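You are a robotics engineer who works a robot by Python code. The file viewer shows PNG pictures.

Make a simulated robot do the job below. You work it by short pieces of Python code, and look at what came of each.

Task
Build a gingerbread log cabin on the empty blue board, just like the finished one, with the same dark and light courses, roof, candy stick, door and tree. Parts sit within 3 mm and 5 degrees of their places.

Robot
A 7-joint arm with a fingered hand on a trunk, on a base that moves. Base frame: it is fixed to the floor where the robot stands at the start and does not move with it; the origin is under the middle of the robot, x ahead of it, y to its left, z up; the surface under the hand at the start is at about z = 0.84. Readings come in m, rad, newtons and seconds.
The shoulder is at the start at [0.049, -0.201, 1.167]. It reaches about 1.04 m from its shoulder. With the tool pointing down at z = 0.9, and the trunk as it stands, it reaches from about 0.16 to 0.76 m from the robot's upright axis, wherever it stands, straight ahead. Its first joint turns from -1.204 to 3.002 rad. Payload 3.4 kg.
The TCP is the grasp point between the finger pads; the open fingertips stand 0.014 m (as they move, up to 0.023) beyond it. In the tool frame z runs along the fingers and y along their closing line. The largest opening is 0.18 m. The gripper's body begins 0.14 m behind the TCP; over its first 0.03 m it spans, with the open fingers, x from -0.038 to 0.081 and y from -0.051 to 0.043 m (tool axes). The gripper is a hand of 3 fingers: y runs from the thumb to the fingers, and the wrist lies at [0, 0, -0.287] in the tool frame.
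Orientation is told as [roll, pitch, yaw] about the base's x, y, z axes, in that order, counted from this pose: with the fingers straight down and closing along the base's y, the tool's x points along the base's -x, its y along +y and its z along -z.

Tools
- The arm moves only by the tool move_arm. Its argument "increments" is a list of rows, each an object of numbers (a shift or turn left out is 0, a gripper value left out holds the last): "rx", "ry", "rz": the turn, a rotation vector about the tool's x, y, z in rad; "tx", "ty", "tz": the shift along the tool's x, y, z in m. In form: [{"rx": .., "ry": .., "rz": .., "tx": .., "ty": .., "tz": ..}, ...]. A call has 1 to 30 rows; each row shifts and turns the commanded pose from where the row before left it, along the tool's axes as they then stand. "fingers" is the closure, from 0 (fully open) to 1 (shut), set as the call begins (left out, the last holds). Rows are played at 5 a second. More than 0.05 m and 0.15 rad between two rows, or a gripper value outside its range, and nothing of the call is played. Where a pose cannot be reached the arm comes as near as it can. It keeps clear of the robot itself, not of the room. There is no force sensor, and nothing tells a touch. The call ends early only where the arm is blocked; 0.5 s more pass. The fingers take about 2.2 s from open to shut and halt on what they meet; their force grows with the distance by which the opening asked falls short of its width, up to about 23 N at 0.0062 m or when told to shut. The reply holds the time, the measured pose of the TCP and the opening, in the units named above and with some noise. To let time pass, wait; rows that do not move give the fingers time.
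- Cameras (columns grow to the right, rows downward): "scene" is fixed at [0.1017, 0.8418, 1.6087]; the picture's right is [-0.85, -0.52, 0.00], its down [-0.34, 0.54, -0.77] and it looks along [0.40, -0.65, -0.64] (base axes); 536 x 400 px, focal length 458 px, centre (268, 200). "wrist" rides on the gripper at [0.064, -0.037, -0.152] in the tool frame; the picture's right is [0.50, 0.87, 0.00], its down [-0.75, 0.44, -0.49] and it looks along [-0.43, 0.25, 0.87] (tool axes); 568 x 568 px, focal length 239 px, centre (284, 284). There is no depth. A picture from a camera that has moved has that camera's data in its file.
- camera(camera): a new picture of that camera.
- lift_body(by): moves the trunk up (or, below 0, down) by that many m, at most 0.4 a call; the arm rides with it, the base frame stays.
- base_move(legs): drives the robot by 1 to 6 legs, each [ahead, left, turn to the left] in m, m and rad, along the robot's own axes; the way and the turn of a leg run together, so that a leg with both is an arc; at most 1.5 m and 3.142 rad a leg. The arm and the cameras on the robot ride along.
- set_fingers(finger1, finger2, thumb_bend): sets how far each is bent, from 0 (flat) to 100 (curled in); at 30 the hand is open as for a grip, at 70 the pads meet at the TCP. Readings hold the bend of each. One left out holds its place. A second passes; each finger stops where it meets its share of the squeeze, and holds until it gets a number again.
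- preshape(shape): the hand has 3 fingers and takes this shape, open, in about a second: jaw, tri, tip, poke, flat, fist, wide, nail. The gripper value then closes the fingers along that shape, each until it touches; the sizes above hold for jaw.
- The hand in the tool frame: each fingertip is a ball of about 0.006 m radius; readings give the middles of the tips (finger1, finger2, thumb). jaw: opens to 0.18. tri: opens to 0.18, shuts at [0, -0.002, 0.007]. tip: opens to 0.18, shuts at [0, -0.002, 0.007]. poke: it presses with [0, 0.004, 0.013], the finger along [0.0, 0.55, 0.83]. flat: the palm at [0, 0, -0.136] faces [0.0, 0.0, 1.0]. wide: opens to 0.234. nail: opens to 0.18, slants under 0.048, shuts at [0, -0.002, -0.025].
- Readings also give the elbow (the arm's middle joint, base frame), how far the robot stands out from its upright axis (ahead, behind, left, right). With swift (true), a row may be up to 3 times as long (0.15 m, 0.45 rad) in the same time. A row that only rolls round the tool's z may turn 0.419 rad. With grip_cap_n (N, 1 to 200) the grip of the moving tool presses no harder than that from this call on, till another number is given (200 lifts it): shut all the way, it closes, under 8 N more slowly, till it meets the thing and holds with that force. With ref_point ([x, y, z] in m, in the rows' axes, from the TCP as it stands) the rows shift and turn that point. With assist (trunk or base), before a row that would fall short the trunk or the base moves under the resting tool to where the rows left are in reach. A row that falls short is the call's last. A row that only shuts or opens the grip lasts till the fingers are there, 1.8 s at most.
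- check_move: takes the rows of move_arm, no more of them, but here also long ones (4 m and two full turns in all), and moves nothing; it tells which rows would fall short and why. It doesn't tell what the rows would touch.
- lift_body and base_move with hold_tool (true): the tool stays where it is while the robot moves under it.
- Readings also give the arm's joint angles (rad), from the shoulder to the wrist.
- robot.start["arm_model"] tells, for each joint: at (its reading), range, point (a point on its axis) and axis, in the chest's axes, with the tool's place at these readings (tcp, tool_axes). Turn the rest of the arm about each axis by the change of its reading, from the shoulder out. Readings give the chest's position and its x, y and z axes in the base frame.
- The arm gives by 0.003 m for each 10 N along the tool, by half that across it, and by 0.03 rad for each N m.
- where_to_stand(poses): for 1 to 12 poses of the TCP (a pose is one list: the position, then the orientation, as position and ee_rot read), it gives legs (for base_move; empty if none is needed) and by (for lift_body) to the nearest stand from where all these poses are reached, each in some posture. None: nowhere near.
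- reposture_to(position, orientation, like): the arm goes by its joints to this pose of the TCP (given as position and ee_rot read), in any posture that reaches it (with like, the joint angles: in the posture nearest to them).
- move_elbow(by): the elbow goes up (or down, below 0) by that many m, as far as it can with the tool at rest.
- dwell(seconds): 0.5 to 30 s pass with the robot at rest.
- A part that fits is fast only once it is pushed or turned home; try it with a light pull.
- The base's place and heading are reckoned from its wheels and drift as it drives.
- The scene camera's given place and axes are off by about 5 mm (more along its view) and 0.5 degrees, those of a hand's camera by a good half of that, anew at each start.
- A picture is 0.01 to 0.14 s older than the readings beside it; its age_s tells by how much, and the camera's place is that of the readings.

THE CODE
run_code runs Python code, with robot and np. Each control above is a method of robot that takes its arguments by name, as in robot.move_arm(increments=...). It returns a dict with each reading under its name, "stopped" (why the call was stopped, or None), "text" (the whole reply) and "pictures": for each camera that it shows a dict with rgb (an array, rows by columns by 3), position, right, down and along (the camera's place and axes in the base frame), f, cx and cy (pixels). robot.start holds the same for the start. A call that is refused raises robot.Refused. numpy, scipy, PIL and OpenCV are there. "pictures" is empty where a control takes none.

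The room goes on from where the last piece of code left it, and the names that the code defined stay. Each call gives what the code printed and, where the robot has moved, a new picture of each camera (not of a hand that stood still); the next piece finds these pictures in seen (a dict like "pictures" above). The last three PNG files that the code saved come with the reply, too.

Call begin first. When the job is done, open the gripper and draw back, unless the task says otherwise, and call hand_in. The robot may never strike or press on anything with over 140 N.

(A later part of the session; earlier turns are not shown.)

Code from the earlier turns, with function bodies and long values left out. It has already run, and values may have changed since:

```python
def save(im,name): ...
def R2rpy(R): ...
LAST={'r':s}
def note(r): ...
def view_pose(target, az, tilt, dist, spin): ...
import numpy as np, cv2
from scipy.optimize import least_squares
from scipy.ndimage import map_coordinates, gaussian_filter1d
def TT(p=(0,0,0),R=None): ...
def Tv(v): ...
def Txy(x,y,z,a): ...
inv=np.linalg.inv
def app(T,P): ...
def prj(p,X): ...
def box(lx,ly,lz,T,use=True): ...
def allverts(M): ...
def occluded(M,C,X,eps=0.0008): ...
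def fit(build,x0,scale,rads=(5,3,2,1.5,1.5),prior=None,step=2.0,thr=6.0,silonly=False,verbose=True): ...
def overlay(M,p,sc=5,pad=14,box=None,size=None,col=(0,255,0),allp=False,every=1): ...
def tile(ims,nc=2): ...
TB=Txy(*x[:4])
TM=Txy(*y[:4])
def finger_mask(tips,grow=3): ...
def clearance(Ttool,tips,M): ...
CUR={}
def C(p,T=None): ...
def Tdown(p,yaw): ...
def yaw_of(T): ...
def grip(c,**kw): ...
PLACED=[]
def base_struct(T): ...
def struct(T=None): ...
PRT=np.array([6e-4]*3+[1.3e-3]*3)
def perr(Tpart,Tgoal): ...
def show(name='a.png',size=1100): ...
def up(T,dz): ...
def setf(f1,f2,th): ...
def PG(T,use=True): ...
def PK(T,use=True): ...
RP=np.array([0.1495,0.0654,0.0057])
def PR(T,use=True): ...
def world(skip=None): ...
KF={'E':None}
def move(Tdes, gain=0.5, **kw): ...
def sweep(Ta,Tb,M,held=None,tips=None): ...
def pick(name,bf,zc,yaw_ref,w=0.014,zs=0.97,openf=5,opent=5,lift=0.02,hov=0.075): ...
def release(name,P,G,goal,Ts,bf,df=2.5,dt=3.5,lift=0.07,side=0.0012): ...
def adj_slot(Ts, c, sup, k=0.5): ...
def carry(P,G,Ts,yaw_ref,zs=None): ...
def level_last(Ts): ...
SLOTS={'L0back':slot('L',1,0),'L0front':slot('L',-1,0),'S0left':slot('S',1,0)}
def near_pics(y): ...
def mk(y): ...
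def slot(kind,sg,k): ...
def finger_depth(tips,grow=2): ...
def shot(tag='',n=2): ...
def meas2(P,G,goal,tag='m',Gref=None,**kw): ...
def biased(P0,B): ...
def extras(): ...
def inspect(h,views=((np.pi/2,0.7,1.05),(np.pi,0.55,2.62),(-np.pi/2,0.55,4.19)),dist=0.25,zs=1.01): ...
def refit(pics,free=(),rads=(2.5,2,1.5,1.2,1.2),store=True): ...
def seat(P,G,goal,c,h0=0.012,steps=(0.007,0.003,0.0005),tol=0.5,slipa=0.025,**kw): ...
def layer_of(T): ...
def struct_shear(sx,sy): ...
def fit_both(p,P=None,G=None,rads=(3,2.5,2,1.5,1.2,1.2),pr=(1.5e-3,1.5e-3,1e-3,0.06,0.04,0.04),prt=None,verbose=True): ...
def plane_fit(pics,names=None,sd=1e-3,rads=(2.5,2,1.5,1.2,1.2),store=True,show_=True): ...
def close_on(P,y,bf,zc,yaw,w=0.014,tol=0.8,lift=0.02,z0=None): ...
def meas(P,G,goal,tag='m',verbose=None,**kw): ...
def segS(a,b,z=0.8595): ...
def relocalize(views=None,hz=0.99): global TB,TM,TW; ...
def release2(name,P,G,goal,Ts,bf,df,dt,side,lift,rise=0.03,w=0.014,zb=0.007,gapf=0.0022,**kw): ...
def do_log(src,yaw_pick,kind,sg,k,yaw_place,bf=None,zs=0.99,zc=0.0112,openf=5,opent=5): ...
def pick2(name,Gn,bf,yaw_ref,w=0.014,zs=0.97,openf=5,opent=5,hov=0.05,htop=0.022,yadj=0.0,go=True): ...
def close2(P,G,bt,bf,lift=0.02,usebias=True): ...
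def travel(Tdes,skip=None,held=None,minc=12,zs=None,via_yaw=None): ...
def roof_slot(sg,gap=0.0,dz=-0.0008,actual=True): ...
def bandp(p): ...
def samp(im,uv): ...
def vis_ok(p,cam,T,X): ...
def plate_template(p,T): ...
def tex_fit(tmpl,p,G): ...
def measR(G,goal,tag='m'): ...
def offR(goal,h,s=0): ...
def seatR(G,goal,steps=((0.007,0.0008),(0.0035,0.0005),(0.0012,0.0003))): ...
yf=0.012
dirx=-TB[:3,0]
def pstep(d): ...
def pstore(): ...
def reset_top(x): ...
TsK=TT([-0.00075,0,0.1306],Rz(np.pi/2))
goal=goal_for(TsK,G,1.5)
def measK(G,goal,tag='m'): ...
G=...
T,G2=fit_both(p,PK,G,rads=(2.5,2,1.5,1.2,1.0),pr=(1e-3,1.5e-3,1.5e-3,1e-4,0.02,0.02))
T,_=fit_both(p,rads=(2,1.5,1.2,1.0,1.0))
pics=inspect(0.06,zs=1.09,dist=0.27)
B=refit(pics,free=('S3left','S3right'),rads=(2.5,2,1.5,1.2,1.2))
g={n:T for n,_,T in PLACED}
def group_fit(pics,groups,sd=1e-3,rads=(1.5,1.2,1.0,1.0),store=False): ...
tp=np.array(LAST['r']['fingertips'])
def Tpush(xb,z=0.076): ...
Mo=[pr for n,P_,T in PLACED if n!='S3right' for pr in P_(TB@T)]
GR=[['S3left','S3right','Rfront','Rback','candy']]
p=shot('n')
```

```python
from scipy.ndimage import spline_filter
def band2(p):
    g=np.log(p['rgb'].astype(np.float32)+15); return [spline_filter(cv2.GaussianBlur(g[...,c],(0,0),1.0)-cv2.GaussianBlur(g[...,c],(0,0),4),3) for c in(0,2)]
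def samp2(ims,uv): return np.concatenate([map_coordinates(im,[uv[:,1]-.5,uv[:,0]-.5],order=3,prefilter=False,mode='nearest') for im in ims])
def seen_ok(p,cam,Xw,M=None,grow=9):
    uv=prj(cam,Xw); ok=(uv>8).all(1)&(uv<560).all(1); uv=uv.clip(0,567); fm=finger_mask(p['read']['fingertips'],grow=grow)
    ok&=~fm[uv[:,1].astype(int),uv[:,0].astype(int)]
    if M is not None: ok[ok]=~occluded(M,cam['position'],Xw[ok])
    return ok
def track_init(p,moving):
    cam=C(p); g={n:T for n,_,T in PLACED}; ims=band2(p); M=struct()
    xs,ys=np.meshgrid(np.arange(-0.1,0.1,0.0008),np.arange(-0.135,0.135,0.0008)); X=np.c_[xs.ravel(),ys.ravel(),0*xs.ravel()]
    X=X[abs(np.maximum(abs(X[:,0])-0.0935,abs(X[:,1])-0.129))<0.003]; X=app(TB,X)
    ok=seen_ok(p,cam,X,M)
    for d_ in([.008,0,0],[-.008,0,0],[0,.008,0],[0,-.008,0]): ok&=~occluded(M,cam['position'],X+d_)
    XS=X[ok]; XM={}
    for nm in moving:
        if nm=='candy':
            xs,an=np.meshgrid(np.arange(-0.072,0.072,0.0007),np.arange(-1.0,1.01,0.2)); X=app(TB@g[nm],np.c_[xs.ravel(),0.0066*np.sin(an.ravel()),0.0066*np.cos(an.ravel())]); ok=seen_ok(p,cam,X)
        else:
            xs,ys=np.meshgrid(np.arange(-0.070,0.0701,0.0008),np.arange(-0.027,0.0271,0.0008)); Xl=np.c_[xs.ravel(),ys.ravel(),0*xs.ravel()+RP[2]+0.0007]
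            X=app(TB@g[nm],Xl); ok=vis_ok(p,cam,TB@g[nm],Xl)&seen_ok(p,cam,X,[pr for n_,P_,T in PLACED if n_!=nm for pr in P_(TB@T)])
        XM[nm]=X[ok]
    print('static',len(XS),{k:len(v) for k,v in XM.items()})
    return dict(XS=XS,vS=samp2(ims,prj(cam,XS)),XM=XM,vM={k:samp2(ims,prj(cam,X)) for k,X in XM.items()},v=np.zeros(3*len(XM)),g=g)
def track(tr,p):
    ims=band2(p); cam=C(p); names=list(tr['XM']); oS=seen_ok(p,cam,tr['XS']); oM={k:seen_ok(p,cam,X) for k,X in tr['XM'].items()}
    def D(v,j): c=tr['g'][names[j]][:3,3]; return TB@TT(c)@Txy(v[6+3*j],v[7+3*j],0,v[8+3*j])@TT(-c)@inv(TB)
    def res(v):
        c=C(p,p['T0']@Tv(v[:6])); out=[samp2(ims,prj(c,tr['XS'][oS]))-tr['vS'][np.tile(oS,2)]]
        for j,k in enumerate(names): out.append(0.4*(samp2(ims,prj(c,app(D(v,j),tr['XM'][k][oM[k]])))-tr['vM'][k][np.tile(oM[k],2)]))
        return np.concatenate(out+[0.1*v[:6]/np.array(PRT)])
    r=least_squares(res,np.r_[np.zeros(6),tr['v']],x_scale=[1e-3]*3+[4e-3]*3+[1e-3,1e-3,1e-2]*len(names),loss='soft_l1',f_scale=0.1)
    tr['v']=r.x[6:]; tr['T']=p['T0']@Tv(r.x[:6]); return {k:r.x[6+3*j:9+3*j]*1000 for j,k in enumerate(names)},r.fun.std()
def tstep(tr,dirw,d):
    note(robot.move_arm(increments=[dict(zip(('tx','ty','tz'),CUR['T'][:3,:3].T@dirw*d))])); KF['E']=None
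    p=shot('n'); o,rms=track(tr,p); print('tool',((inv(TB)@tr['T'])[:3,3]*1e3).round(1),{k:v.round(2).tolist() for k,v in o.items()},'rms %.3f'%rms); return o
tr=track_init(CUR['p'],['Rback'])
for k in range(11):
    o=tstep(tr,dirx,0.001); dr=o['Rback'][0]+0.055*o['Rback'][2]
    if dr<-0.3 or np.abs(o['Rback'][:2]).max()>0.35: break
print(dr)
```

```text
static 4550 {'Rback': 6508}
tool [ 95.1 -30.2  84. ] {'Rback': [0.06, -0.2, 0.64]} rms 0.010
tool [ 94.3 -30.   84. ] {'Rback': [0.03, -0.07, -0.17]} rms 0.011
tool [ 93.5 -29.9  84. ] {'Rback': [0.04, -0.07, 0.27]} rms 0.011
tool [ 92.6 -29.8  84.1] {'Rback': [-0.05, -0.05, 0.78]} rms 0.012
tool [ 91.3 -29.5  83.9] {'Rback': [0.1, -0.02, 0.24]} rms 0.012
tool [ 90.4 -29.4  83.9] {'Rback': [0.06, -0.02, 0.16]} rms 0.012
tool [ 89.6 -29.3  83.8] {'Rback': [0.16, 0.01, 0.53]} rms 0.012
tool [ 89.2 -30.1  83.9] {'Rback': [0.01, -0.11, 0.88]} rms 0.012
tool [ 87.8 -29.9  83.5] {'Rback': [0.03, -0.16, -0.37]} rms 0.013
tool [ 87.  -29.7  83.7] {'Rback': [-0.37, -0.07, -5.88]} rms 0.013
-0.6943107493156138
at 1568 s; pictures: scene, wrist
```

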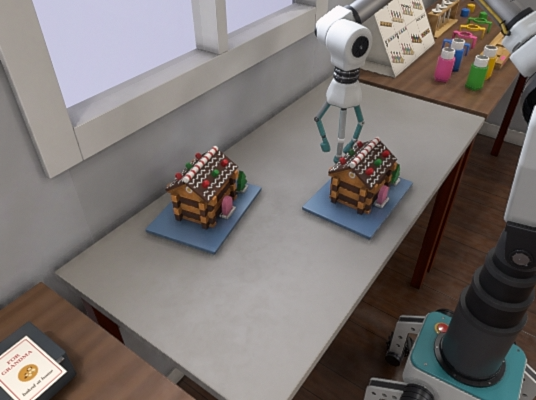

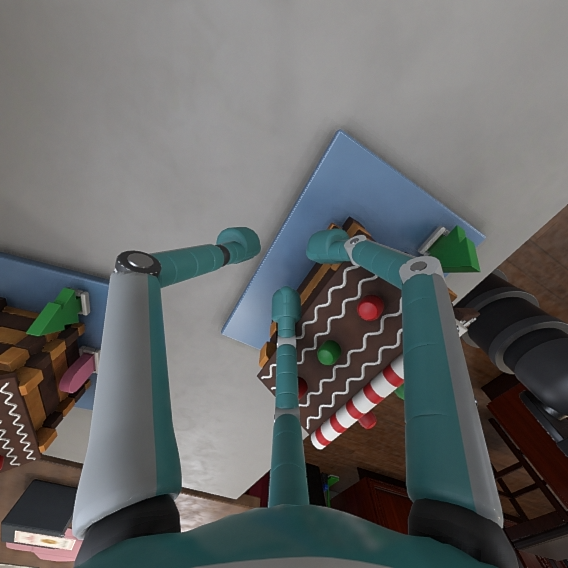

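```python
for k in range(4):
    o=tstep(tr,dirx,0.0005); dr=o['Rback'][0]+0.055*o['Rback'][2]; print('right end',round(dr,2),'left end',round(o['Rback'][0]-0.055*o['Rback'][2],2))
    if dr<-1.35: break
o=tstep(tr,dirx,-0.004); print(o['Rback'][0]+0.055*o['Rback'][2])
move(TT(-dirx*0.015)@CUR['T'],step=0.008,gain=1.0); move(up(CUR['T'],0.13),step=0.02)
v=o['Rback']/1000; c=g['Rback'][:3,3]*[1,1,0]; Dv=TT(c)@Txy(v[0],v[1],0,v[2])@TT(-c)
PLACED[:]=[(n,P_,Dv@T if n in('Rfront','Rback','candy') else (TT([dr/1000,0,0])@T if n=='S3right' else T)) for n,P_,T in PLACED]
pics=inspect(0.06,zs=1.09,dist=0.27)
B=refit(pics,free=('S3left','S3right'),rads=(2,1.5,1.2,1.2)); save(tile([overlay(*b_,size=620,pad=20) for b_ in B]),'a.png')
g={n:T for n,_,T in PLACED}
for n in('Rfront','Rback','candy'): print(n,(g[n][:3,3]*1e3).round(1))
```

```text
tool [ 86.1 -29.7  83.7] {'Rback': [-1.54, -0.73, -23.11]} rms 0.013
right end -2.81 left end -0.27
tool [ 90.3 -29.5  83.7] {'Rback': [-1.6, -0.59, -23.8]} rms 0.012
-2.9124046981910823
grip 0.0 w 0.1799 [30.0, 30.0, 28.0] [[0.0828, 0.047, 0.0077], [-0.0849, 0.0479, 0.0067], [-0.0002, -0.0966, 0.0084]]
grip 0.75 w 0.0436 [60.0, 60.0, 60.0] [[0.0246, 0.0145, 0.0074], [-0.0247, 0.0143, 0.0078], [-0.0003, -0.029, 0.0078]]
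fit n=5178 med=0.22 inl=0.84
L0back    mm [-0.51 -0.03 -0.29] deg [-0.    0.   -0.23]
L0front   mm [-0.26  1.14 -0.3 ] deg [-0.    0.    0.36]
S0left    mm [-0.25 -0.16 -0.31] deg [-0.   0.  -0.1]
S0right   mm [-0.41  1.57 -0.29] deg [-0.   -0.   -1.55]
door      mm [-0.2  -1.64  0.83] deg [ 0.74 -0.64 -0.03]
tree      mm [ 0.64 -0.4   0.21] deg [-0.28 -0.32  0.18]
L1back    mm [ 0.67  0.06 -0.31] deg [-0.    0.   -0.04]
L1front   mm [ 0.92  0.55 -0.29] deg [-0.    0.   -0.26]
S1left    mm [ 0.69  0.51 -0.31] deg [ 0.   0.  -0.3]
S1right   mm [-0.18  0.43 -0.31] deg [-0.   -0.   -0.11]
L2back    mm [ 0.82 -0.38 -0.33] deg [-0.  0. -0.]
L2front   mm [ 1.22  0.13 -0.29] deg [-0.   -0.    0.02]
S2left    mm [-0.19  1.04 -0.3 ] deg [0.   0.   0.09]
S2right   mm [ 0.3   1.19 -0.31] deg [-0.    0.    0.16]
L3back    mm [ 1.34 -0.34 -0.29] deg [0.   0.   0.29]
L3front   mm [ 0.27 -1.06 -0.31] deg [ 0.   -0.    1.01]
S3right   mm [-1.12  0.75 -1.1 ] deg [-0.52  0.13 -0.56]
S3left    mm [ 0.44  1.05 -0.82] deg [ 0.36  0.24 -0.91]
Rfront    mm [2.02 0.07 0.98] deg [ 0.29  0.41 -0.77]
Rback     mm [-0.14  0.74  0.53] deg [-0.12 -0.51 -0.62]
candy     mm [ 1.5   0.49 -0.37] deg [ 0.51 -0.12 -0.87]
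Rfront [-28.9   2.  103.4]
Rback [ 28.   -0.1 103.5]
candy [ -0.5   1.5 130.9]
at 1600 s; pictures: scene, wrist, a.png
```

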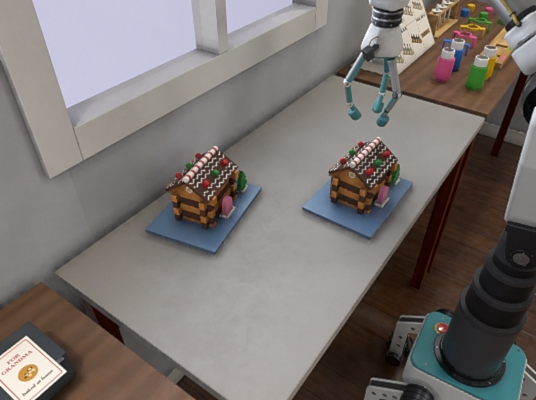

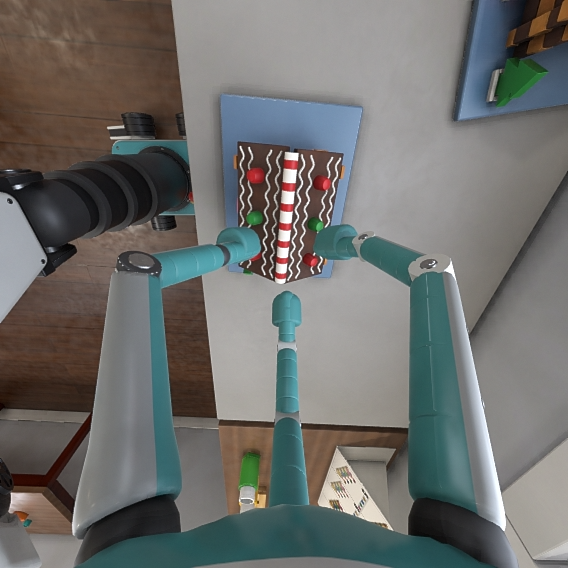

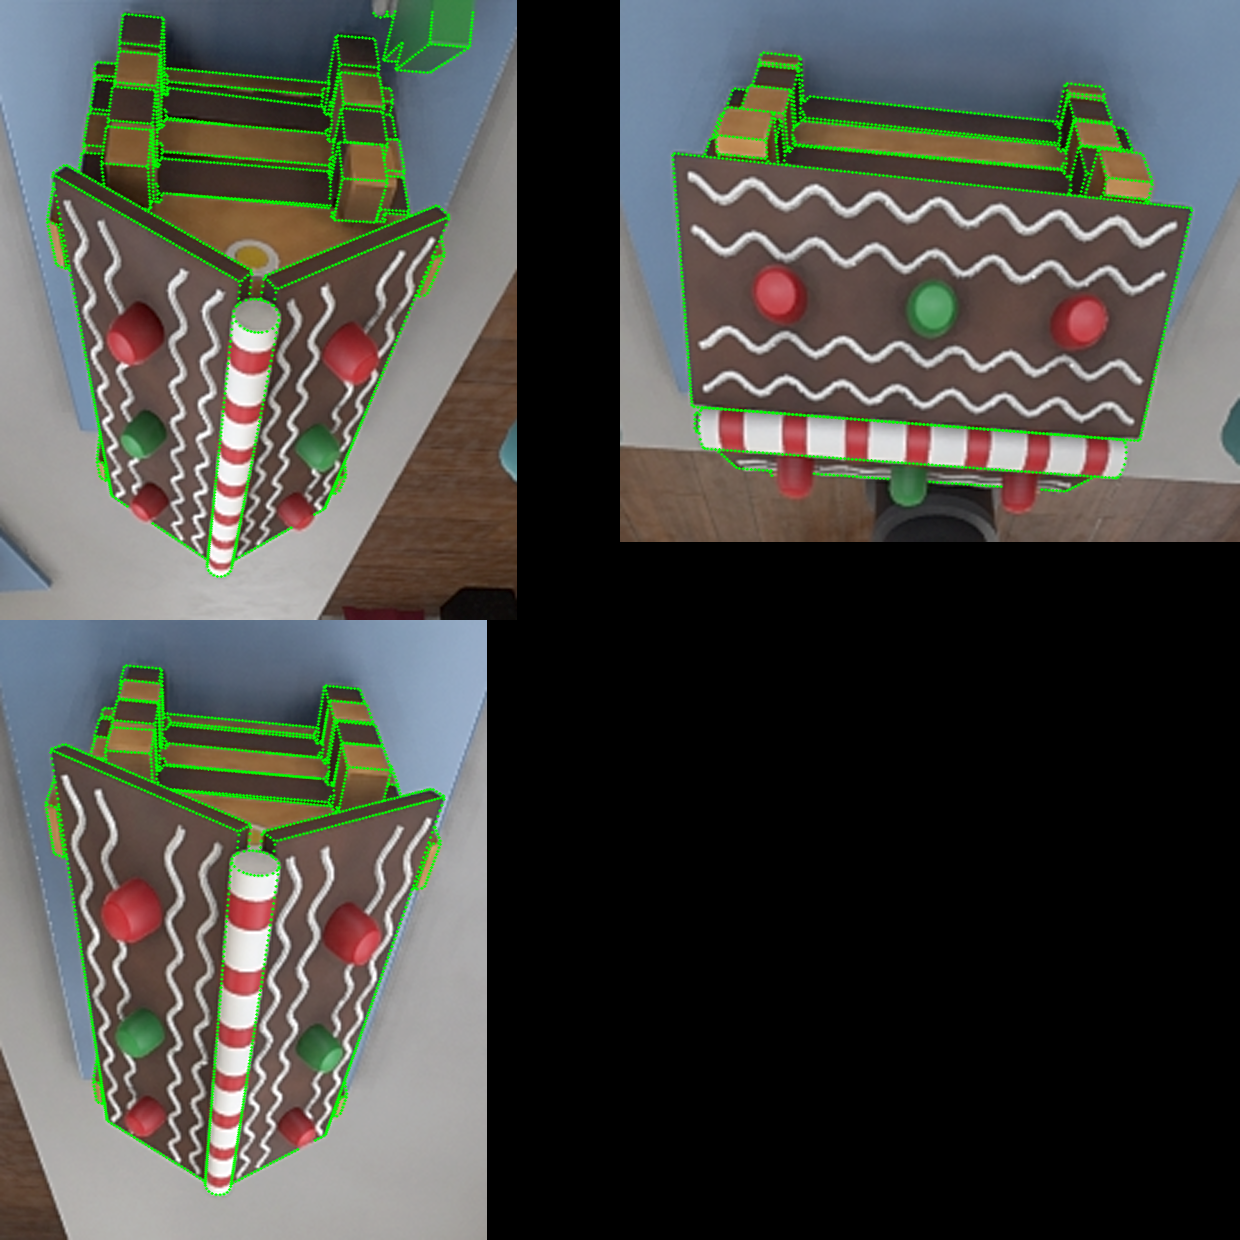

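```python
setf(62,62,62); tp=np.array(LAST['r']['fingertips']); PSI=0.35
def TpushY(yb,z=0.099,x=-0.030):
    T=Tdown([0,0,0],PSI); T[:3,3]=np.array([x,yb,z])-T[:3,:3]@np.array([0,-0.0243,0.007]); return TB@T
Mo=[pr for n,P_,T in PLACED if n!='Rfront' for pr in P_(TB@T)]+PR(TB@g['Rfront'])[1:]
for yb in(0.105,0.100,0.095,0.090,0.085): print(yb,clearance(TpushY(yb),tp,PR(TB@g['Rfront'])[:1]),clearance(TpushY(yb),tp,Mo))
travel(up(TpushY(0.125),0.06),zs=1.08,via_yaw=PSI-0.066)
p=shot('n'); print(group_fit([p],GR)); print(sweep(CUR['T'],TpushY(0.120),world()))
move(TpushY(0.120),step=0.015); p=shot('n'); print(group_fit([p],GR))
move(TpushY(0.104),step=0.005); p=shot('n'); print(group_fit([p],GR)); print(app(inv(TB)@CUR['T'],[0,-0.0243,0.007])); show(); print(LAST['r']['text'])
```

```text
setf [62.0, 62.0, 62.0] [[21.1, 12.0, 8.6], [-21.5, 12.0, 6.6], [0.1, -25.2, 8.5]] w 0.0273 None
0.105 (np.float64(5.2), 0, 2, 68) (np.float64(16.1), 25, 2, 73)
0.1 (np.float64(0.2), 0, 2, 68) (np.float64(13.7), 25, 2, 73)
0.095 (np.float64(-4.8), 0, 2, 68) (np.float64(9.2), 17, 2, 68)
0.09 (np.float64(-9.8), 0, 2, 68) (np.float64(4.4), 17, 2, 68)
0.085 (np.float64(-13.2), 0, 2, 67) (np.float64(-0.3), 17, 2, 68)
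({'S3right': array([-1.,  1.]), 'S3left': array([0.4, 1.3]), 'Rfront': array([-0.6,  2.2]), 'Rback': array([-0.2,  0.1]), 'candy': array([-0.4,  1.7])}, 0.7857142857142857)
(20.2, 64)
({'S3right': array([-0.8,  0.8]), 'S3left': array([1.1, 1.1]), 'Rfront': array([-0.1,  2.1]), 'Rback': array([ 0.2, -0.2]), 'candy': array([-0. ,  1.5])}, 0.5516717325227963)
({'S3right': array([-0.9,  0.9]), 'S3left': array([0.2, 1.2]), 'Rfront': array([-0.7,  2.1]), 'Rback': array([-0.3,  0.1]), 'candy': array([-0.5,  1.7])}, 0.6676860346585117)
[-0.02954  0.10488  0.09887]
clock: 1614.6
position: [0.3685, 0.0628, 0.9606]
ee_rot: [0.002, -0.001, 0.289]
width: 0.0273
shape: fingers
bend: [62.0, 62.0, 62.0]
fingertips: [[0.0211, 0.012, 0.0086], [-0.0215, 0.012, 0.0066], [0.0001, -0.0252, 0.0085]]
joint angles: [2.52, -0.07, -2.217, 1.81, -0.668, 0.923, 2.543]
elbow: [0.317, -0.2364, 1.4442]
joints allow a turn about the tool's z of: [1.047, -5.934]
trunk travel left (down, up): [-0.275, 0.267]
robot x, y, heading: [0.0015, -0.0883, 0.005]
stands out: [0.481, 0.266, 0.253, 0.269]
chest position: [0.0346, -0.0895, 1.1698]
chest axes: [[0.9951, 0.006, -0.0984], [-0.006, 1.0, 0.0012], [0.0984, -0.0006, 0.9951]]
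at 1615 s; pictures: scene, wrist, a.png
```

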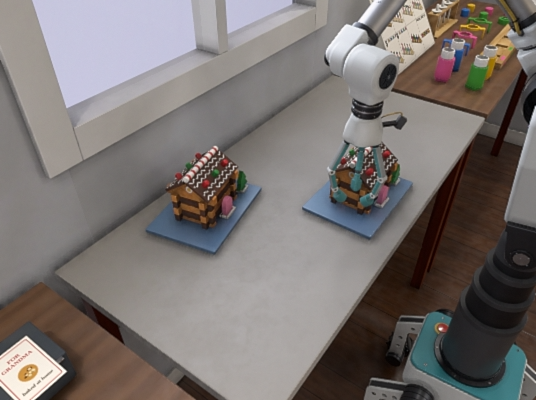

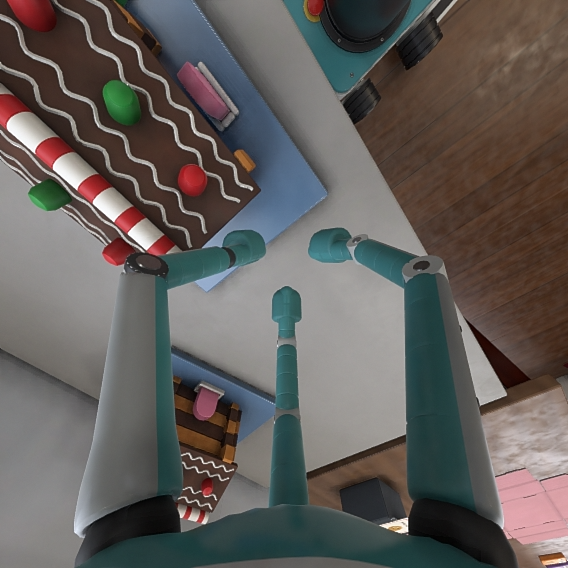

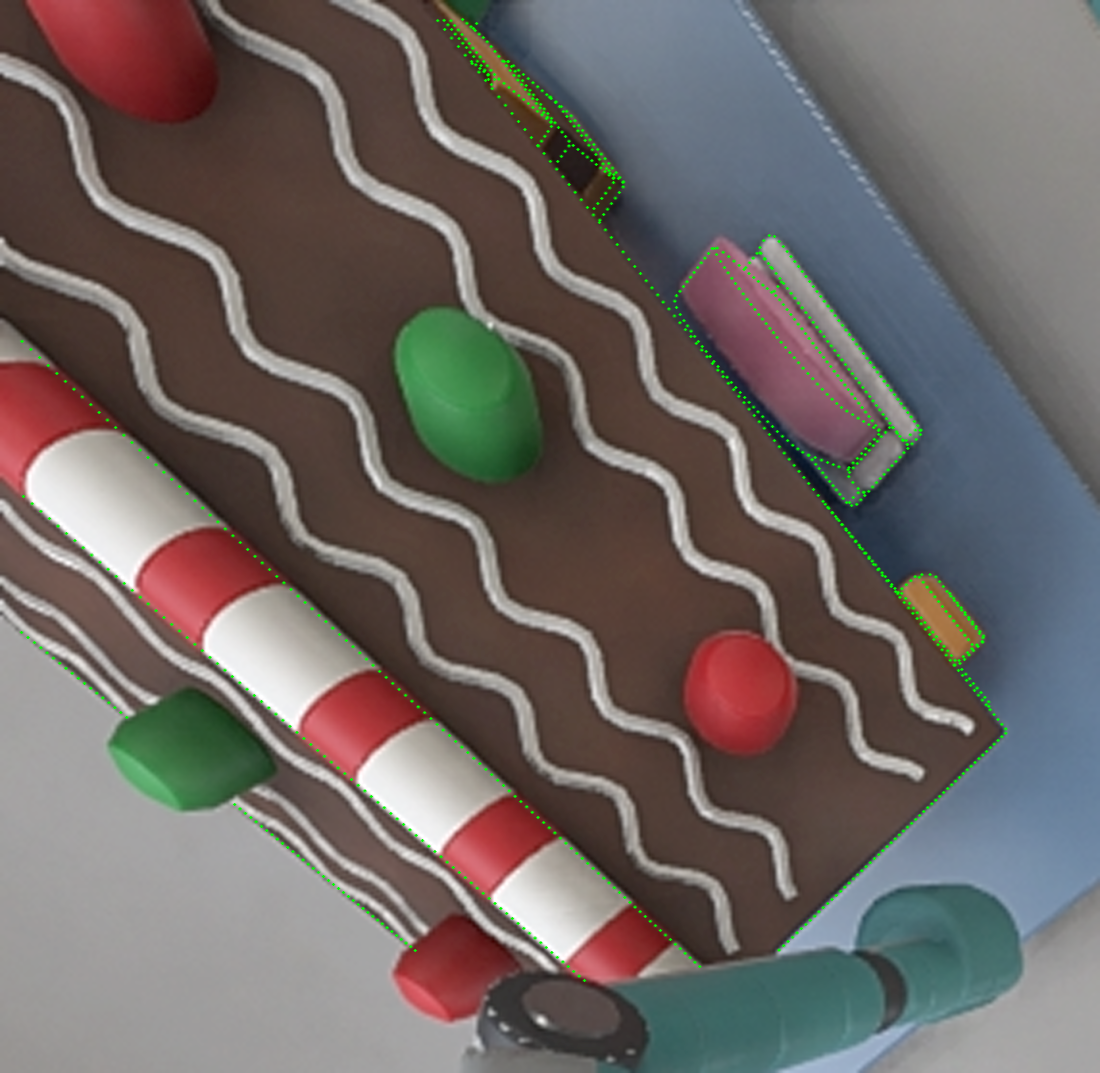

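```python
diry=-TB[:3,1]
tr=track_init(CUR['p'],['Rfront','candy','Rback'])
for k in range(20):
    o=tstep(tr,diry,0.001)
    if o['Rfront'][1]<-0.9 or abs(o['Rfront'][0])>0.6 or abs(o['candy'][1])>1.5: break
```

```text
static 2522 {'Rfront': 8046, 'candy': 1163, 'Rback': 3800}
tool [-38.  126.6 106.2] {'Rfront': [0.0, 0.08, 0.21], 'candy': [0.01, 0.1, -0.03], 'Rback': [-0.01, 0.07, 0.6]} rms 0.010
tool [-38.3 125.9 106.4] {'Rfront': [0.02, 0.12, 0.15], 'candy': [0.01, 0.14, -0.32], 'Rback': [-0.0, 0.13, 0.47]} rms 0.010
tool [-38.2 125.9 106.4] {'Rfront': [0.03, 0.11, 0.18], 'candy': [0.02, 0.14, -0.06], 'Rback': [0.01, 0.11, 0.55]} rms 0.010
tool [-37.9 124.4 106.7] {'Rfront': [0.03, 0.08, 0.02], 'candy': [0.03, 0.08, -0.53], 'Rback': [-0.01, 0.09, 0.54]} rms 0.011
tool [-38.2 123.8 105.9] {'Rfront': [-0.02, 0.21, 0.42], 'candy': [-0.06, 0.23, 0.17], 'Rback': [-0.05, 0.2, 1.09]} rms 0.011
tool [-38.  122.2 107.2] {'Rfront': [0.02, 0.13, 0.32], 'candy': [0.02, 0.11, -0.85], 'Rback': [-0.01, 0.11, 0.16]} rms 0.012
tool [-38.2 121.5 106.5] {'Rfront': [0.02, 0.11, 0.47], 'candy': [0.02, 0.1, -0.32], 'Rback': [0.01, 0.12, 0.33]} rms 0.011
tool [-38.5 120.9 106.7] {'Rfront': [-0.0, 0.19, 0.24], 'candy': [-0.02, 0.19, -0.21], 'Rback': [-0.02, 0.19, 0.33]} rms 0.012
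tool [-38.8 120.1 106. ] {'Rfront': [-0.01, 0.16, 0.45], 'candy': [-0.05, 0.15, -0.08], 'Rback': [-0.02, 0.15, 0.94]} rms 0.011
tool [-38.7 119.4 106.3] {'Rfront': [-0.04, 0.18, 0.11], 'candy': [-0.08, 0.16, -0.9], 'Rback': [-0.06, 0.18, 0.69]} rms 0.012
tool [-37.9 117.9 105.8] {'Rfront': [-0.03, 0.27, 0.38], 'candy': [-0.06, 0.26, -0.42], 'Rback': [-0.06, 0.25, 0.53]} rms 0.012
tool [-38.1 117.2 106.2] {'Rfront': [0.01, 0.27, 0.66], 'candy': [-0.01, 0.26, -0.09], 'Rback': [-0.03, 0.25, 0.37]} rms 0.012
tool [-38.5 116.5 105.4] {'Rfront': [-0.03, 0.19, 0.43], 'candy': [-0.07, 0.17, 0.0], 'Rback': [-0.04, 0.17, 0.71]} rms 0.013
tool [-38.1 114.9 105.7] {'Rfront': [0.03, 0.14, 0.73], 'candy': [0.0, 0.12, -0.3], 'Rback': [0.01, 0.13, 0.8]} rms 0.013
tool [-37.8 114.4 106.1] {'Rfront': [0.03, 0.15, 0.77], 'candy': [0.04, 0.15, -0.25], 'Rback': [0.03, 0.13, 0.33]} rms 0.013
tool [-38.3 113.4 105.3] {'Rfront': [0.03, 0.05, 0.88], 'candy': [-0.0, 0.05, 0.28], 'Rback': [0.03, 0.16, 0.59]} rms 0.013
tool [-37.6 112.4 105.6] {'Rfront': [0.04, -1.43, 1.09], 'candy': [-0.25, -0.38, 0.08], 'Rback': [-0.01, 0.24, 0.76]} rms 0.013
at 1633 s; pictures: scene, wrist
```

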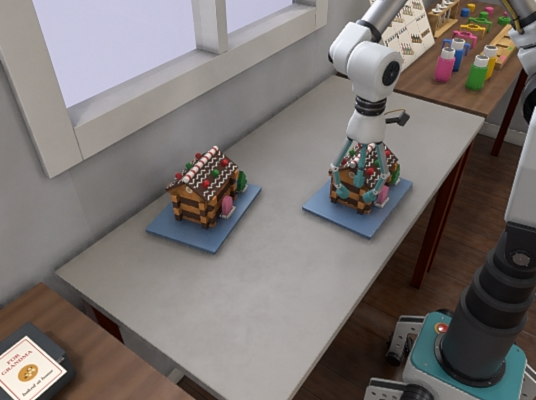

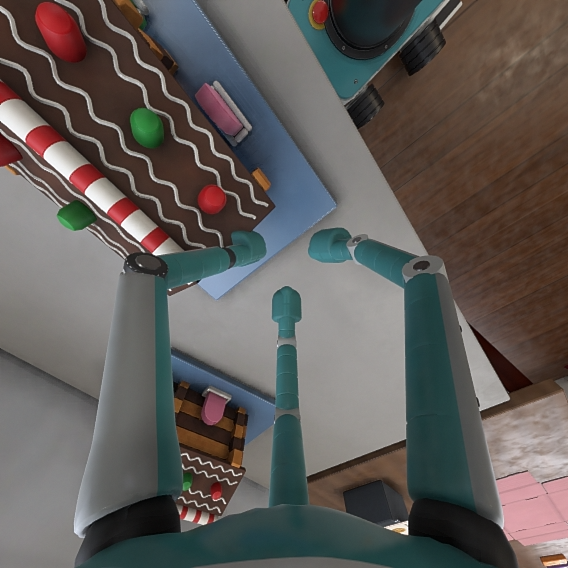

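```python
move(TT(-diry*0.025)@CUR['T'],step=0.006,gain=1.0); move(up(CUR['T'],0.12),step=0.02)
PLACED[:]=[(n,P_,TT([0,-0.0016,0])@T if n=='Rfront' else (TT([0,-0.00055,0])@T if n=='candy' else T)) for n,P_,T in PLACED]
TABLE=[box(0.62,1.25,0.03,TT([0.53,-0.08,0.8405-0.03]))]
grip(0.0); tp=LAST['r']['fingertips']
def vw(c,az,tilt,dist,spin): pp,Rb=view_pose(c,az,tilt,dist,spin); return TT(pp,Rb)
c=app(TB,[0,0,0.055])
for az,tilt,dist,spin in((np.pi/2,0.95,0.27,1.05),(-np.pi/2,0.95,0.27,4.19),(np.pi,0.85,0.27,2.62),(0,0.7,0.27,-0.52),(0.6,0.8,0.27,0.08),(0.9,0.9,0.27,0.38),(-0.7,0.8,0.27,5.06),(-0.9,0.8,0.27,4.86)):
    Td=vw(c,az,tilt,dist,spin); res=robot.where_to_stand(poses=[list(Td[:3,3])+list(R2rpy(Td[:3,:3]))])
    print(round(az,2),tilt,Td[:3,3].round(3),'wrist',app(Td,[0,0,-0.287]).round(2),clearance(Td,tp,world()+TABLE),res['text'].replace('\n',' ')[:80])
```

```text
grip 0.0 w 0.1797 [30.0, 30.0, 28.0] [[0.0834, 0.0478, 0.0067], [-0.0831, 0.0469, 0.0078], [0.0006, -0.097, 0.0072]]
1.57 0.95 [ 0.399 -0.121  1.038] wrist [ 0.4  -0.35  1.21] (np.float64(45.2), 66, 0, 0) legs: [] by: 0.0
-1.57 0.95 [ 0.399 -0.015  1.038] wrist [0.4  0.22 1.21] (np.float64(45.5), 77, 0, 0) legs: [[0.0, 0.075, 0.0]] by: 0.0
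3.14 0.85 [ 0.439 -0.068  1.043] wrist [ 0.65 -0.07  1.23] (np.float64(43.7), 77, 2, 64) legs: [[0.075, 0.0, 0.0]] by: 0.0
0 0.7 [ 0.379 -0.067  1.048] wrist [ 0.19 -0.07  1.27] (np.float64(42.6), 64, 2, 64) legs: [] by: -0.1
0.6 0.8 [ 0.371 -0.086  1.045] wrist [ 0.2  -0.2   1.24] (np.float64(31.6), 78, 2, 64) legs: [[-0.075, 0.0, 0.0]] by: 0.0
0.9 0.9 [ 0.37  -0.104  1.041] wrist [ 0.23 -0.28  1.22] (np.float64(36.0), 71, 2, 64) legs: [[-0.075, 0.0, 0.0]] by: 0.0
-0.7 0.8 [ 0.374 -0.046  1.045] wrist [0.22 0.09 1.24] (np.float64(29.6), 78, 0, 0) legs: [] by: 0.0
-0.9 0.8 [ 0.378 -0.042  1.045] wrist [0.25 0.12 1.24] (np.float64(31.7), 78, 0, 0) legs: [] by: 0.0
at 1639 s; pictures: scene, wrist
```

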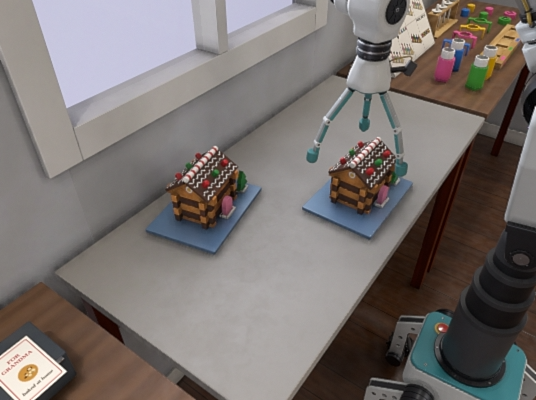

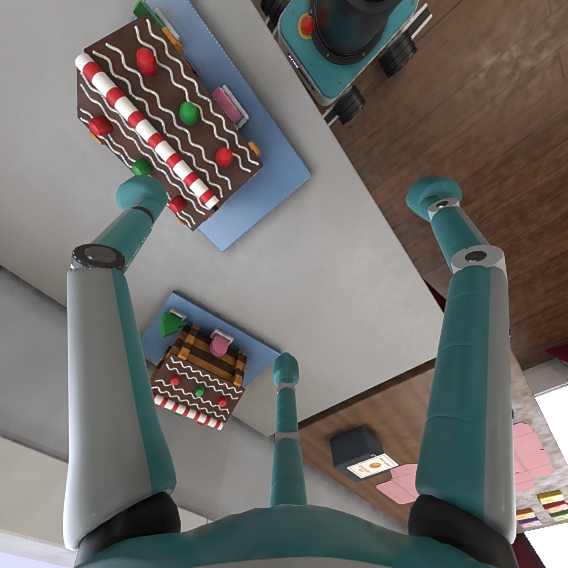

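```python
def inspect2(c,views,zs=1.09):
    pics=[]
    for az,tilt,dist,spin in views:
        Td=vw(c,az,tilt,dist,spin); Th=Tdown([Td[0,3],Td[1,3],max(zs,Td[2,3]+0.01)],spin)
        cl=sweep(Th,Td,world()+TABLE)
        if cl[0]<18: print('skip, clearance',az,cl); continue
        try:
            travel(Th,via_yaw=spin); move(Td,astep=0.1)
        except RuntimeError as e:
            print('skip',az,str(e)[:100]); CUR['yaw']=yaw_of(CUR['T']); KF['E']=None
            if 'STOPPED' in str(e): raise
            continue
        pics.append(shot('insp')); move(Th,astep=0.1)
    return pics
VIEWS=((0,0.62,0.27,1.5),(0.75,0.7,0.28,1.2),(np.pi/2,0.9,0.27,1.05),(-0.75,0.7,0.28,1.5),(np.pi,0.65,0.27,2.62),(-np.pi/2,0.7,0.27,4.19))
pics=inspect2(c,VIEWS); print(len(pics))
# clear the stale single-part fits before the refit
for j,(n,P_,T) in enumerate(PLACED):
    if n=='door': PLACED[j]=(n,P_,SLOTS[n].copy())
reset_top(dict(L0front=(-0.4,-0.5),S0right=(-0.6,0.1),L3front=(0.0,1.2),L3back=(-0.3,1.2)))
B=refit(pics,free=('S3left','S3right'),rads=(2,1.5,1.5,1.2,1.2)); save(tile([overlay(*b_,size=560,pad=20) for b_ in B],3),'a.png')
g={n:T for n,_,T in PLACED}
for n in('Rfront','Rback','candy'): print(n,(g[n][:3,3]*1e3).round(1))
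```

```text
skip 0 would fall short: row 7 (row 7: the arm would meet the robot's body; short by 0.012 m and 0.07 rad; 
skip 0.75 would fall short: row 7 (row 7: joint 4 at its end (1 is at the shoulder); short by 0.008 m and 0.10
4
fit n=7813 med=0.24 inl=0.82
L0back    mm [-0.44 -0.02 -0.27] deg [ 0.   -0.   -0.28]
L0front   mm [-0.18  0.35 -0.28] deg [ 0.    0.   -0.33]
S0left    mm [-0.37 -0.15 -0.29] deg [ 0.    0.   -0.16]
S0right   mm [-0.67  1.66 -0.26] deg [-0.    0.   -0.12]
door      mm [-0.79 -0.08  0.33] deg [-0.05 -0.47 -0.46]
tree      mm [ 0.28 -0.04  0.07] deg [-0.32  0.09  0.23]
L1back    mm [ 0.68  0.08 -0.25] deg [-0.    0.   -0.08]
L1front   mm [ 1.05  0.58 -0.28] deg [ 0.    0.   -0.33]
S1left    mm [ 0.43  0.64 -0.32] deg [ 0.    0.   -0.34]
S1right   mm [-0.03  0.34 -0.37] deg [-0.    0.   -0.12]
L2back    mm [ 1.21 -0.4  -0.33] deg [-0.    0.   -0.07]
L2front   mm [ 1.43  0.28 -0.31] deg [-0.    0.   -0.14]
S2left    mm [-0.18  1.3  -0.33] deg [ 0.    0.   -0.24]
S2right   mm [-0.25  1.76 -0.29] deg [-0.    0.   -0.49]
L3back    mm [ 1.37 -0.02 -0.42] deg [-0.    0.01 -0.23]
L3front   mm [ 1.71  0.61 -0.35] deg [ 0.   0.  -0.5]
S3right   mm [-1.32  0.72 -1.18] deg [-0.37 -0.05 -0.68]
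S3left    mm [ 0.27  1.11 -0.81] deg [ 0.47  0.09 -1.01]
Rfront    mm [0.2  0.35 0.86] deg [ 0.29  0.48 -0.76]
Rback     mm [-0.17  0.52  0.55] deg [-0.16 -0.53 -0.68]
candy     mm [ 0.93  0.54 -0.55] deg [ 0.92 -0.12 -0.9 ]
Rfront [-29.    0.2 103.1]
Rback [ 28.2  -0.2 103.3]
candy [ -0.5   0.9 130.8]
at 1674 s; pictures: scene, wrist, a.png
```

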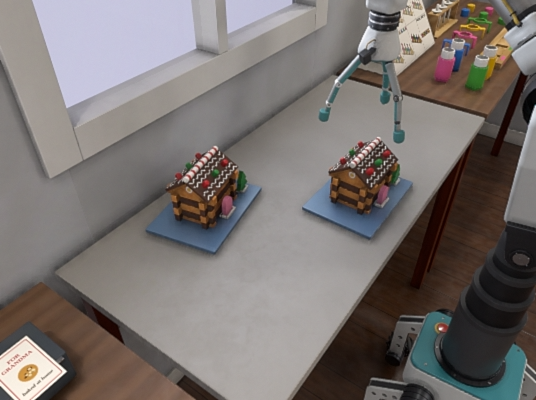

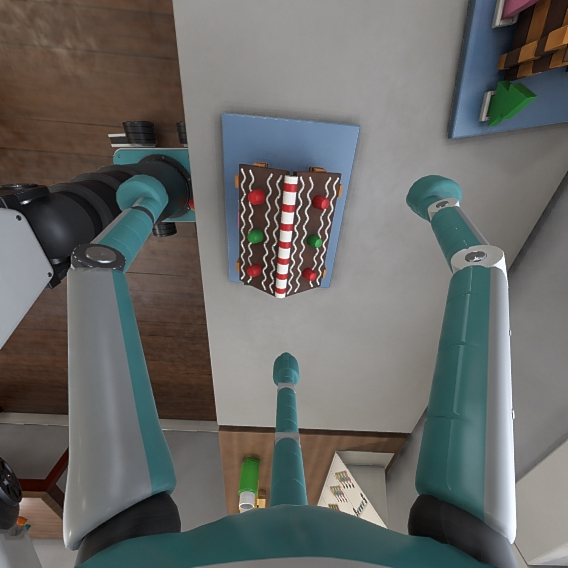

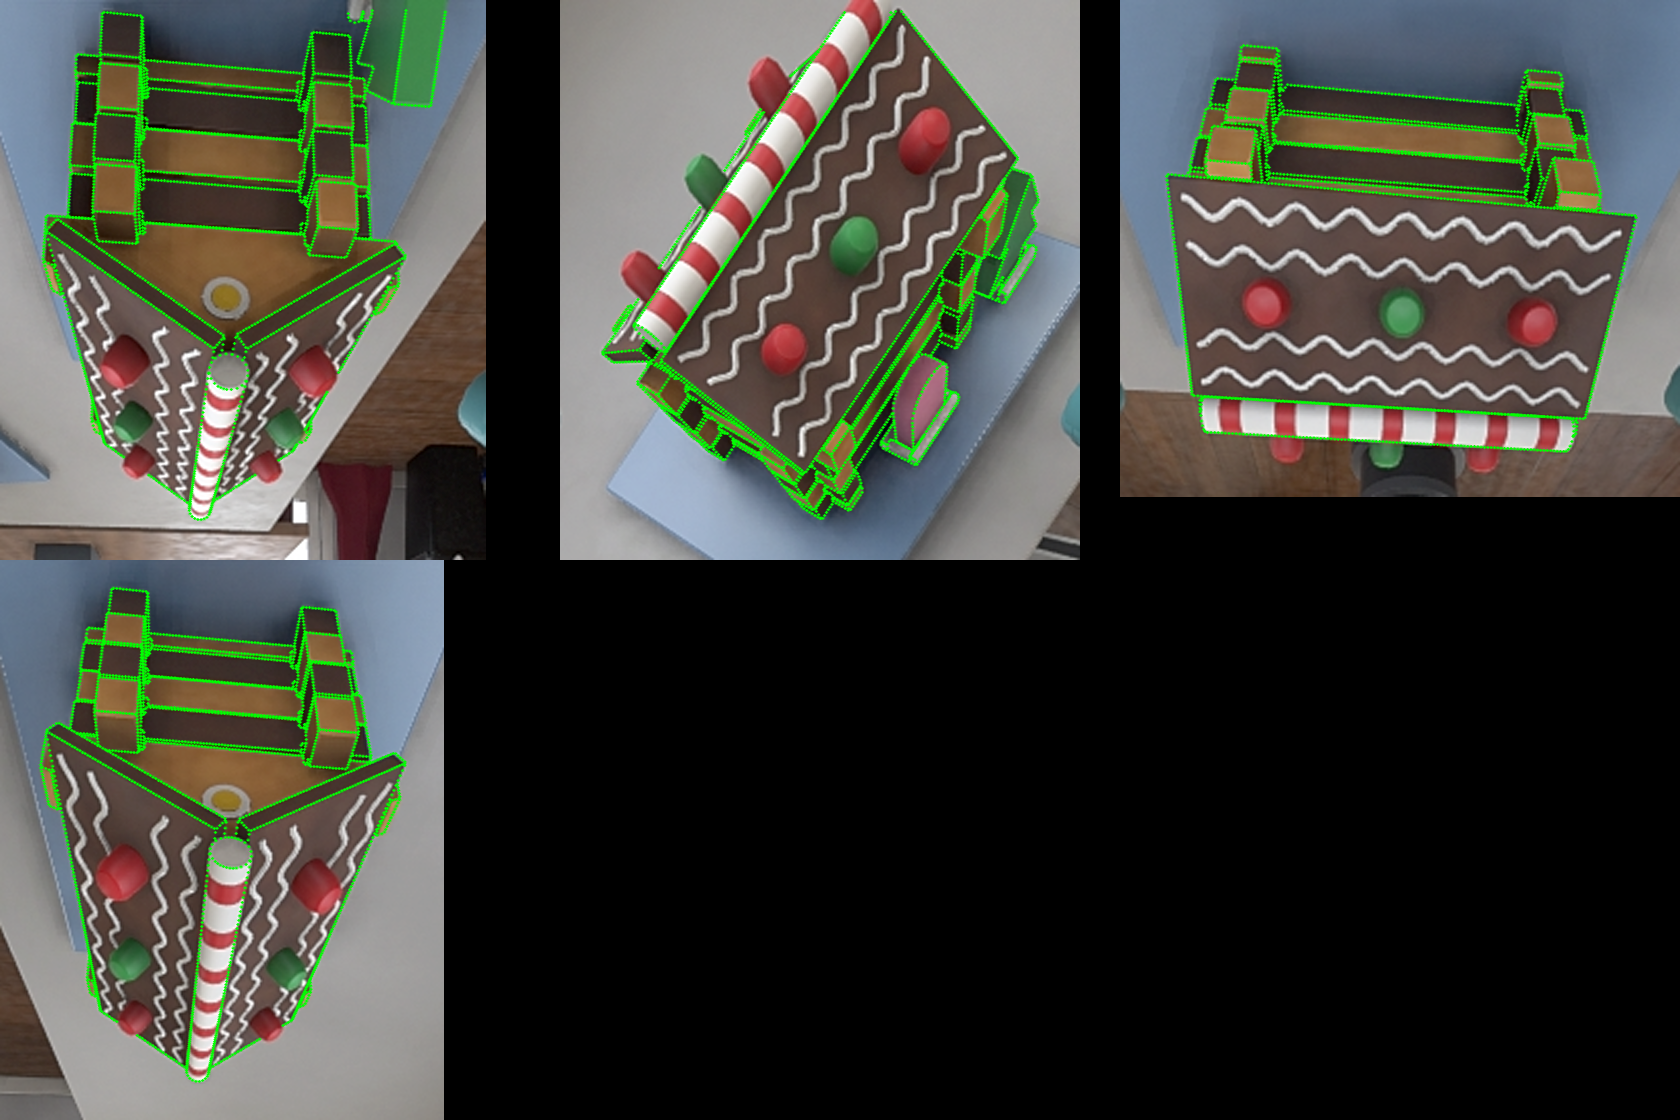

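```python
mine=pics[0]
cm=app(TM,[0,0,0.055])
pm=inspect2(cm,((np.pi/2,0.9,0.27,1.05),(0.3,0.8,0.30,0.3)),zs=1.09); print(len(pm))
def crop(p,M,size=620):
    uv=prj(C(p),allverts(M)); b=[max(0,int(uv[:,0].min()-15)),max(0,int(uv[:,1].min()-15)),min(568,int(uv[:,0].max()+15)),min(568,int(uv[:,1].max()+15))]
    im=p['rgb'][b[1]:b[3],b[0]:b[2]]; s=size/max(im.shape[:2]); return (255*(cv2.resize(im,None,fx=s,fy=s,interpolation=cv2.INTER_CUBIC)/255.)**0.75).astype(np.uint8)
save(tile([crop(mine,struct())]+[crop(p,struct(TM)) for p in pm],3),'a.png')
sc=robot.camera(camera='scene')['pictures']['scene']['rgb']
save(cv2.resize(sc[125:255,140:420],None,fx=5,fy=5,interpolation=cv2.INTER_CUBIC),'b.png')
```

```text
skip 1.5707963267948966 would fall short: row 10, 11, 12, 13, 14 (row 10: joint 2, 3 at its end (1 is at the shoulder); shor
skip 0.3 would fall short: row 14, 15, 16, 17, 18, 19, 20 (row 14: joint 2 at its end (1 is at the shoulder);
0
at 1678 s; pictures: scene, wrist, a.png, b.png
```

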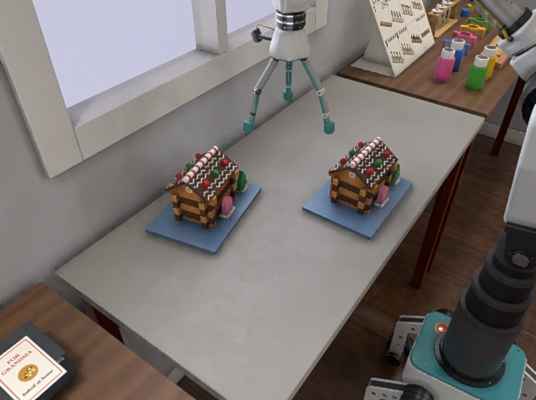

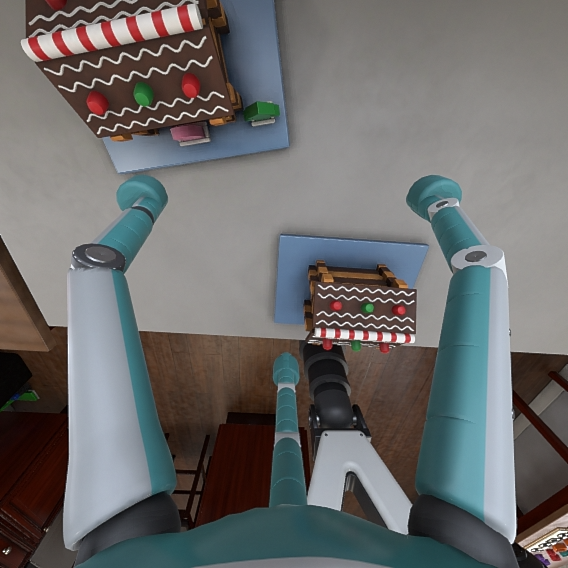

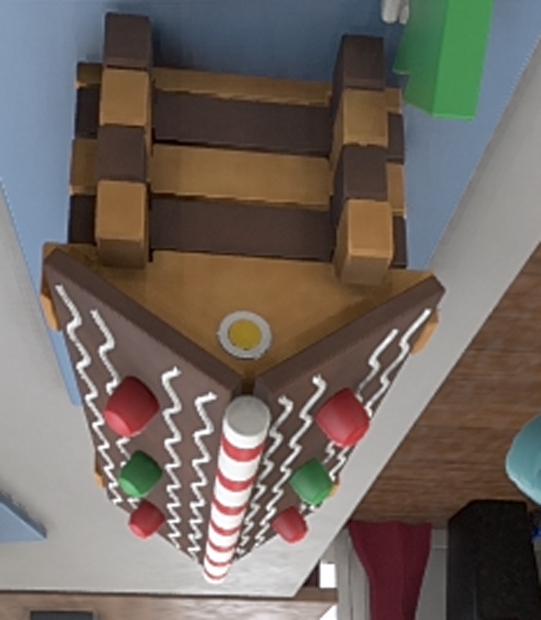

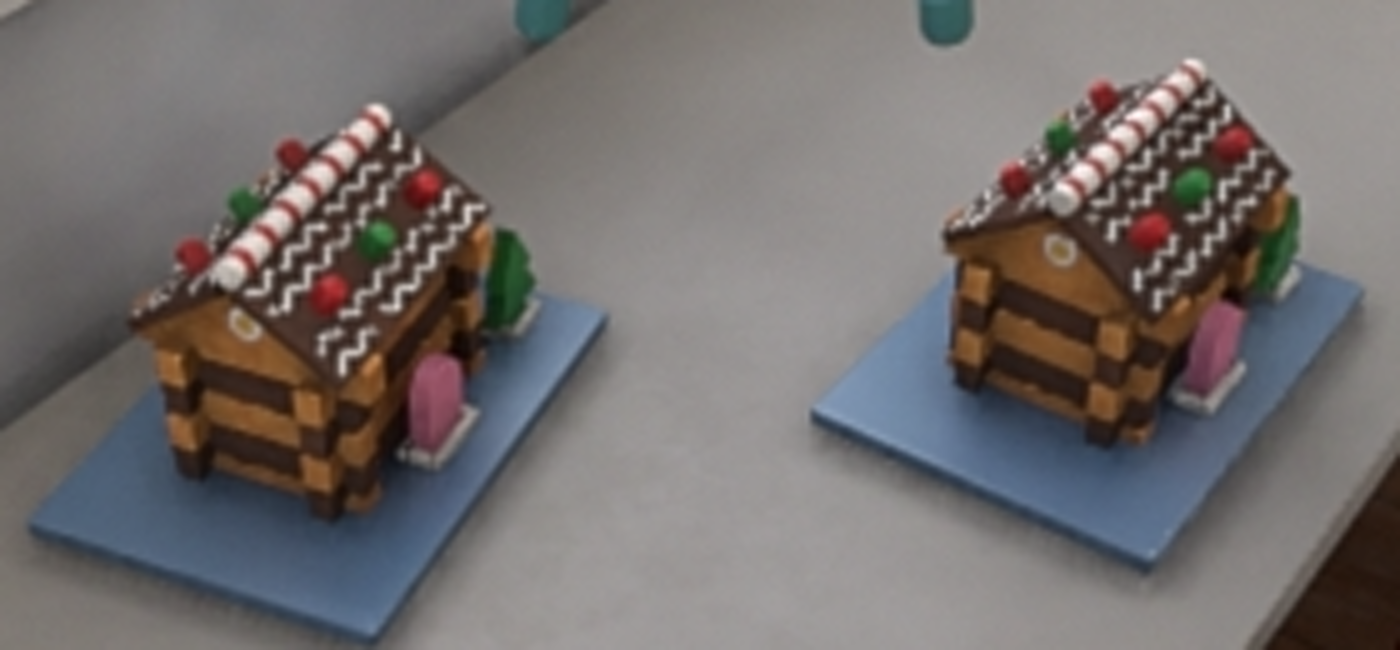

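```python
CUR['yaw']=yaw_of(CUR['T']); KF['E']=None
travel(Tdown([0.36,-0.16,1.10],2.3),via_yaw=2.3)
p=shot('end'); print(group_fit([p],[['Rfront'],['Rback'],['candy']]))
note(robot.dwell(seconds=15))
p=shot('end'); print(group_fit([p],[['Rfront'],['Rback'],['candy']])); show()
travel(Tdown([0.40,-0.40,1.13],2.3),via_yaw=2.3); print(LAST['r']['text'])
```

```text
({'Rfront': array([-1.2,  0.2]), 'Rback': array([-0.5, -0.1]), 'candy': array([-0.6,  0.9])}, 0.8831018518518519)
({'Rfront': array([-1.2,  0.2]), 'Rback': array([-0.6,  0.3]), 'candy': array([-0.6,  0.9])}, 0.8850574712643678)
clock: 1699.6
position: [0.3988, -0.3998, 1.1294]
ee_rot: [-0.006, -0.002, 2.296]
width: 0.1797
shape: jaw
bend: [30.0, 30.0, 28.0]
fingertips: [[0.0831, 0.0481, 0.0076], [-0.0831, 0.0469, 0.0078], [0.0005, -0.0967, 0.0085]]
joint angles: [2.649, 1.194, -2.056, 1.888, -1.112, 1.878, -0.038]
elbow: [0.1603, -0.6355, 1.298]
joints allow a turn about the tool's z of: [3.142, -2.967]
trunk travel left (down, up): [-0.273, 0.269]
robot x, y, heading: [0.0015, -0.0884, 0.005]
stands out: [0.49, 0.268, 0.253, 0.635]
chest position: [0.0342, -0.0963, 1.1673]
chest axes: [[0.995, 0.0066, -0.0992], [-0.006, 1.0, 0.006], [0.0993, -0.0054, 0.995]]
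at 1700 s; pictures: scene, wrist, a.png
```

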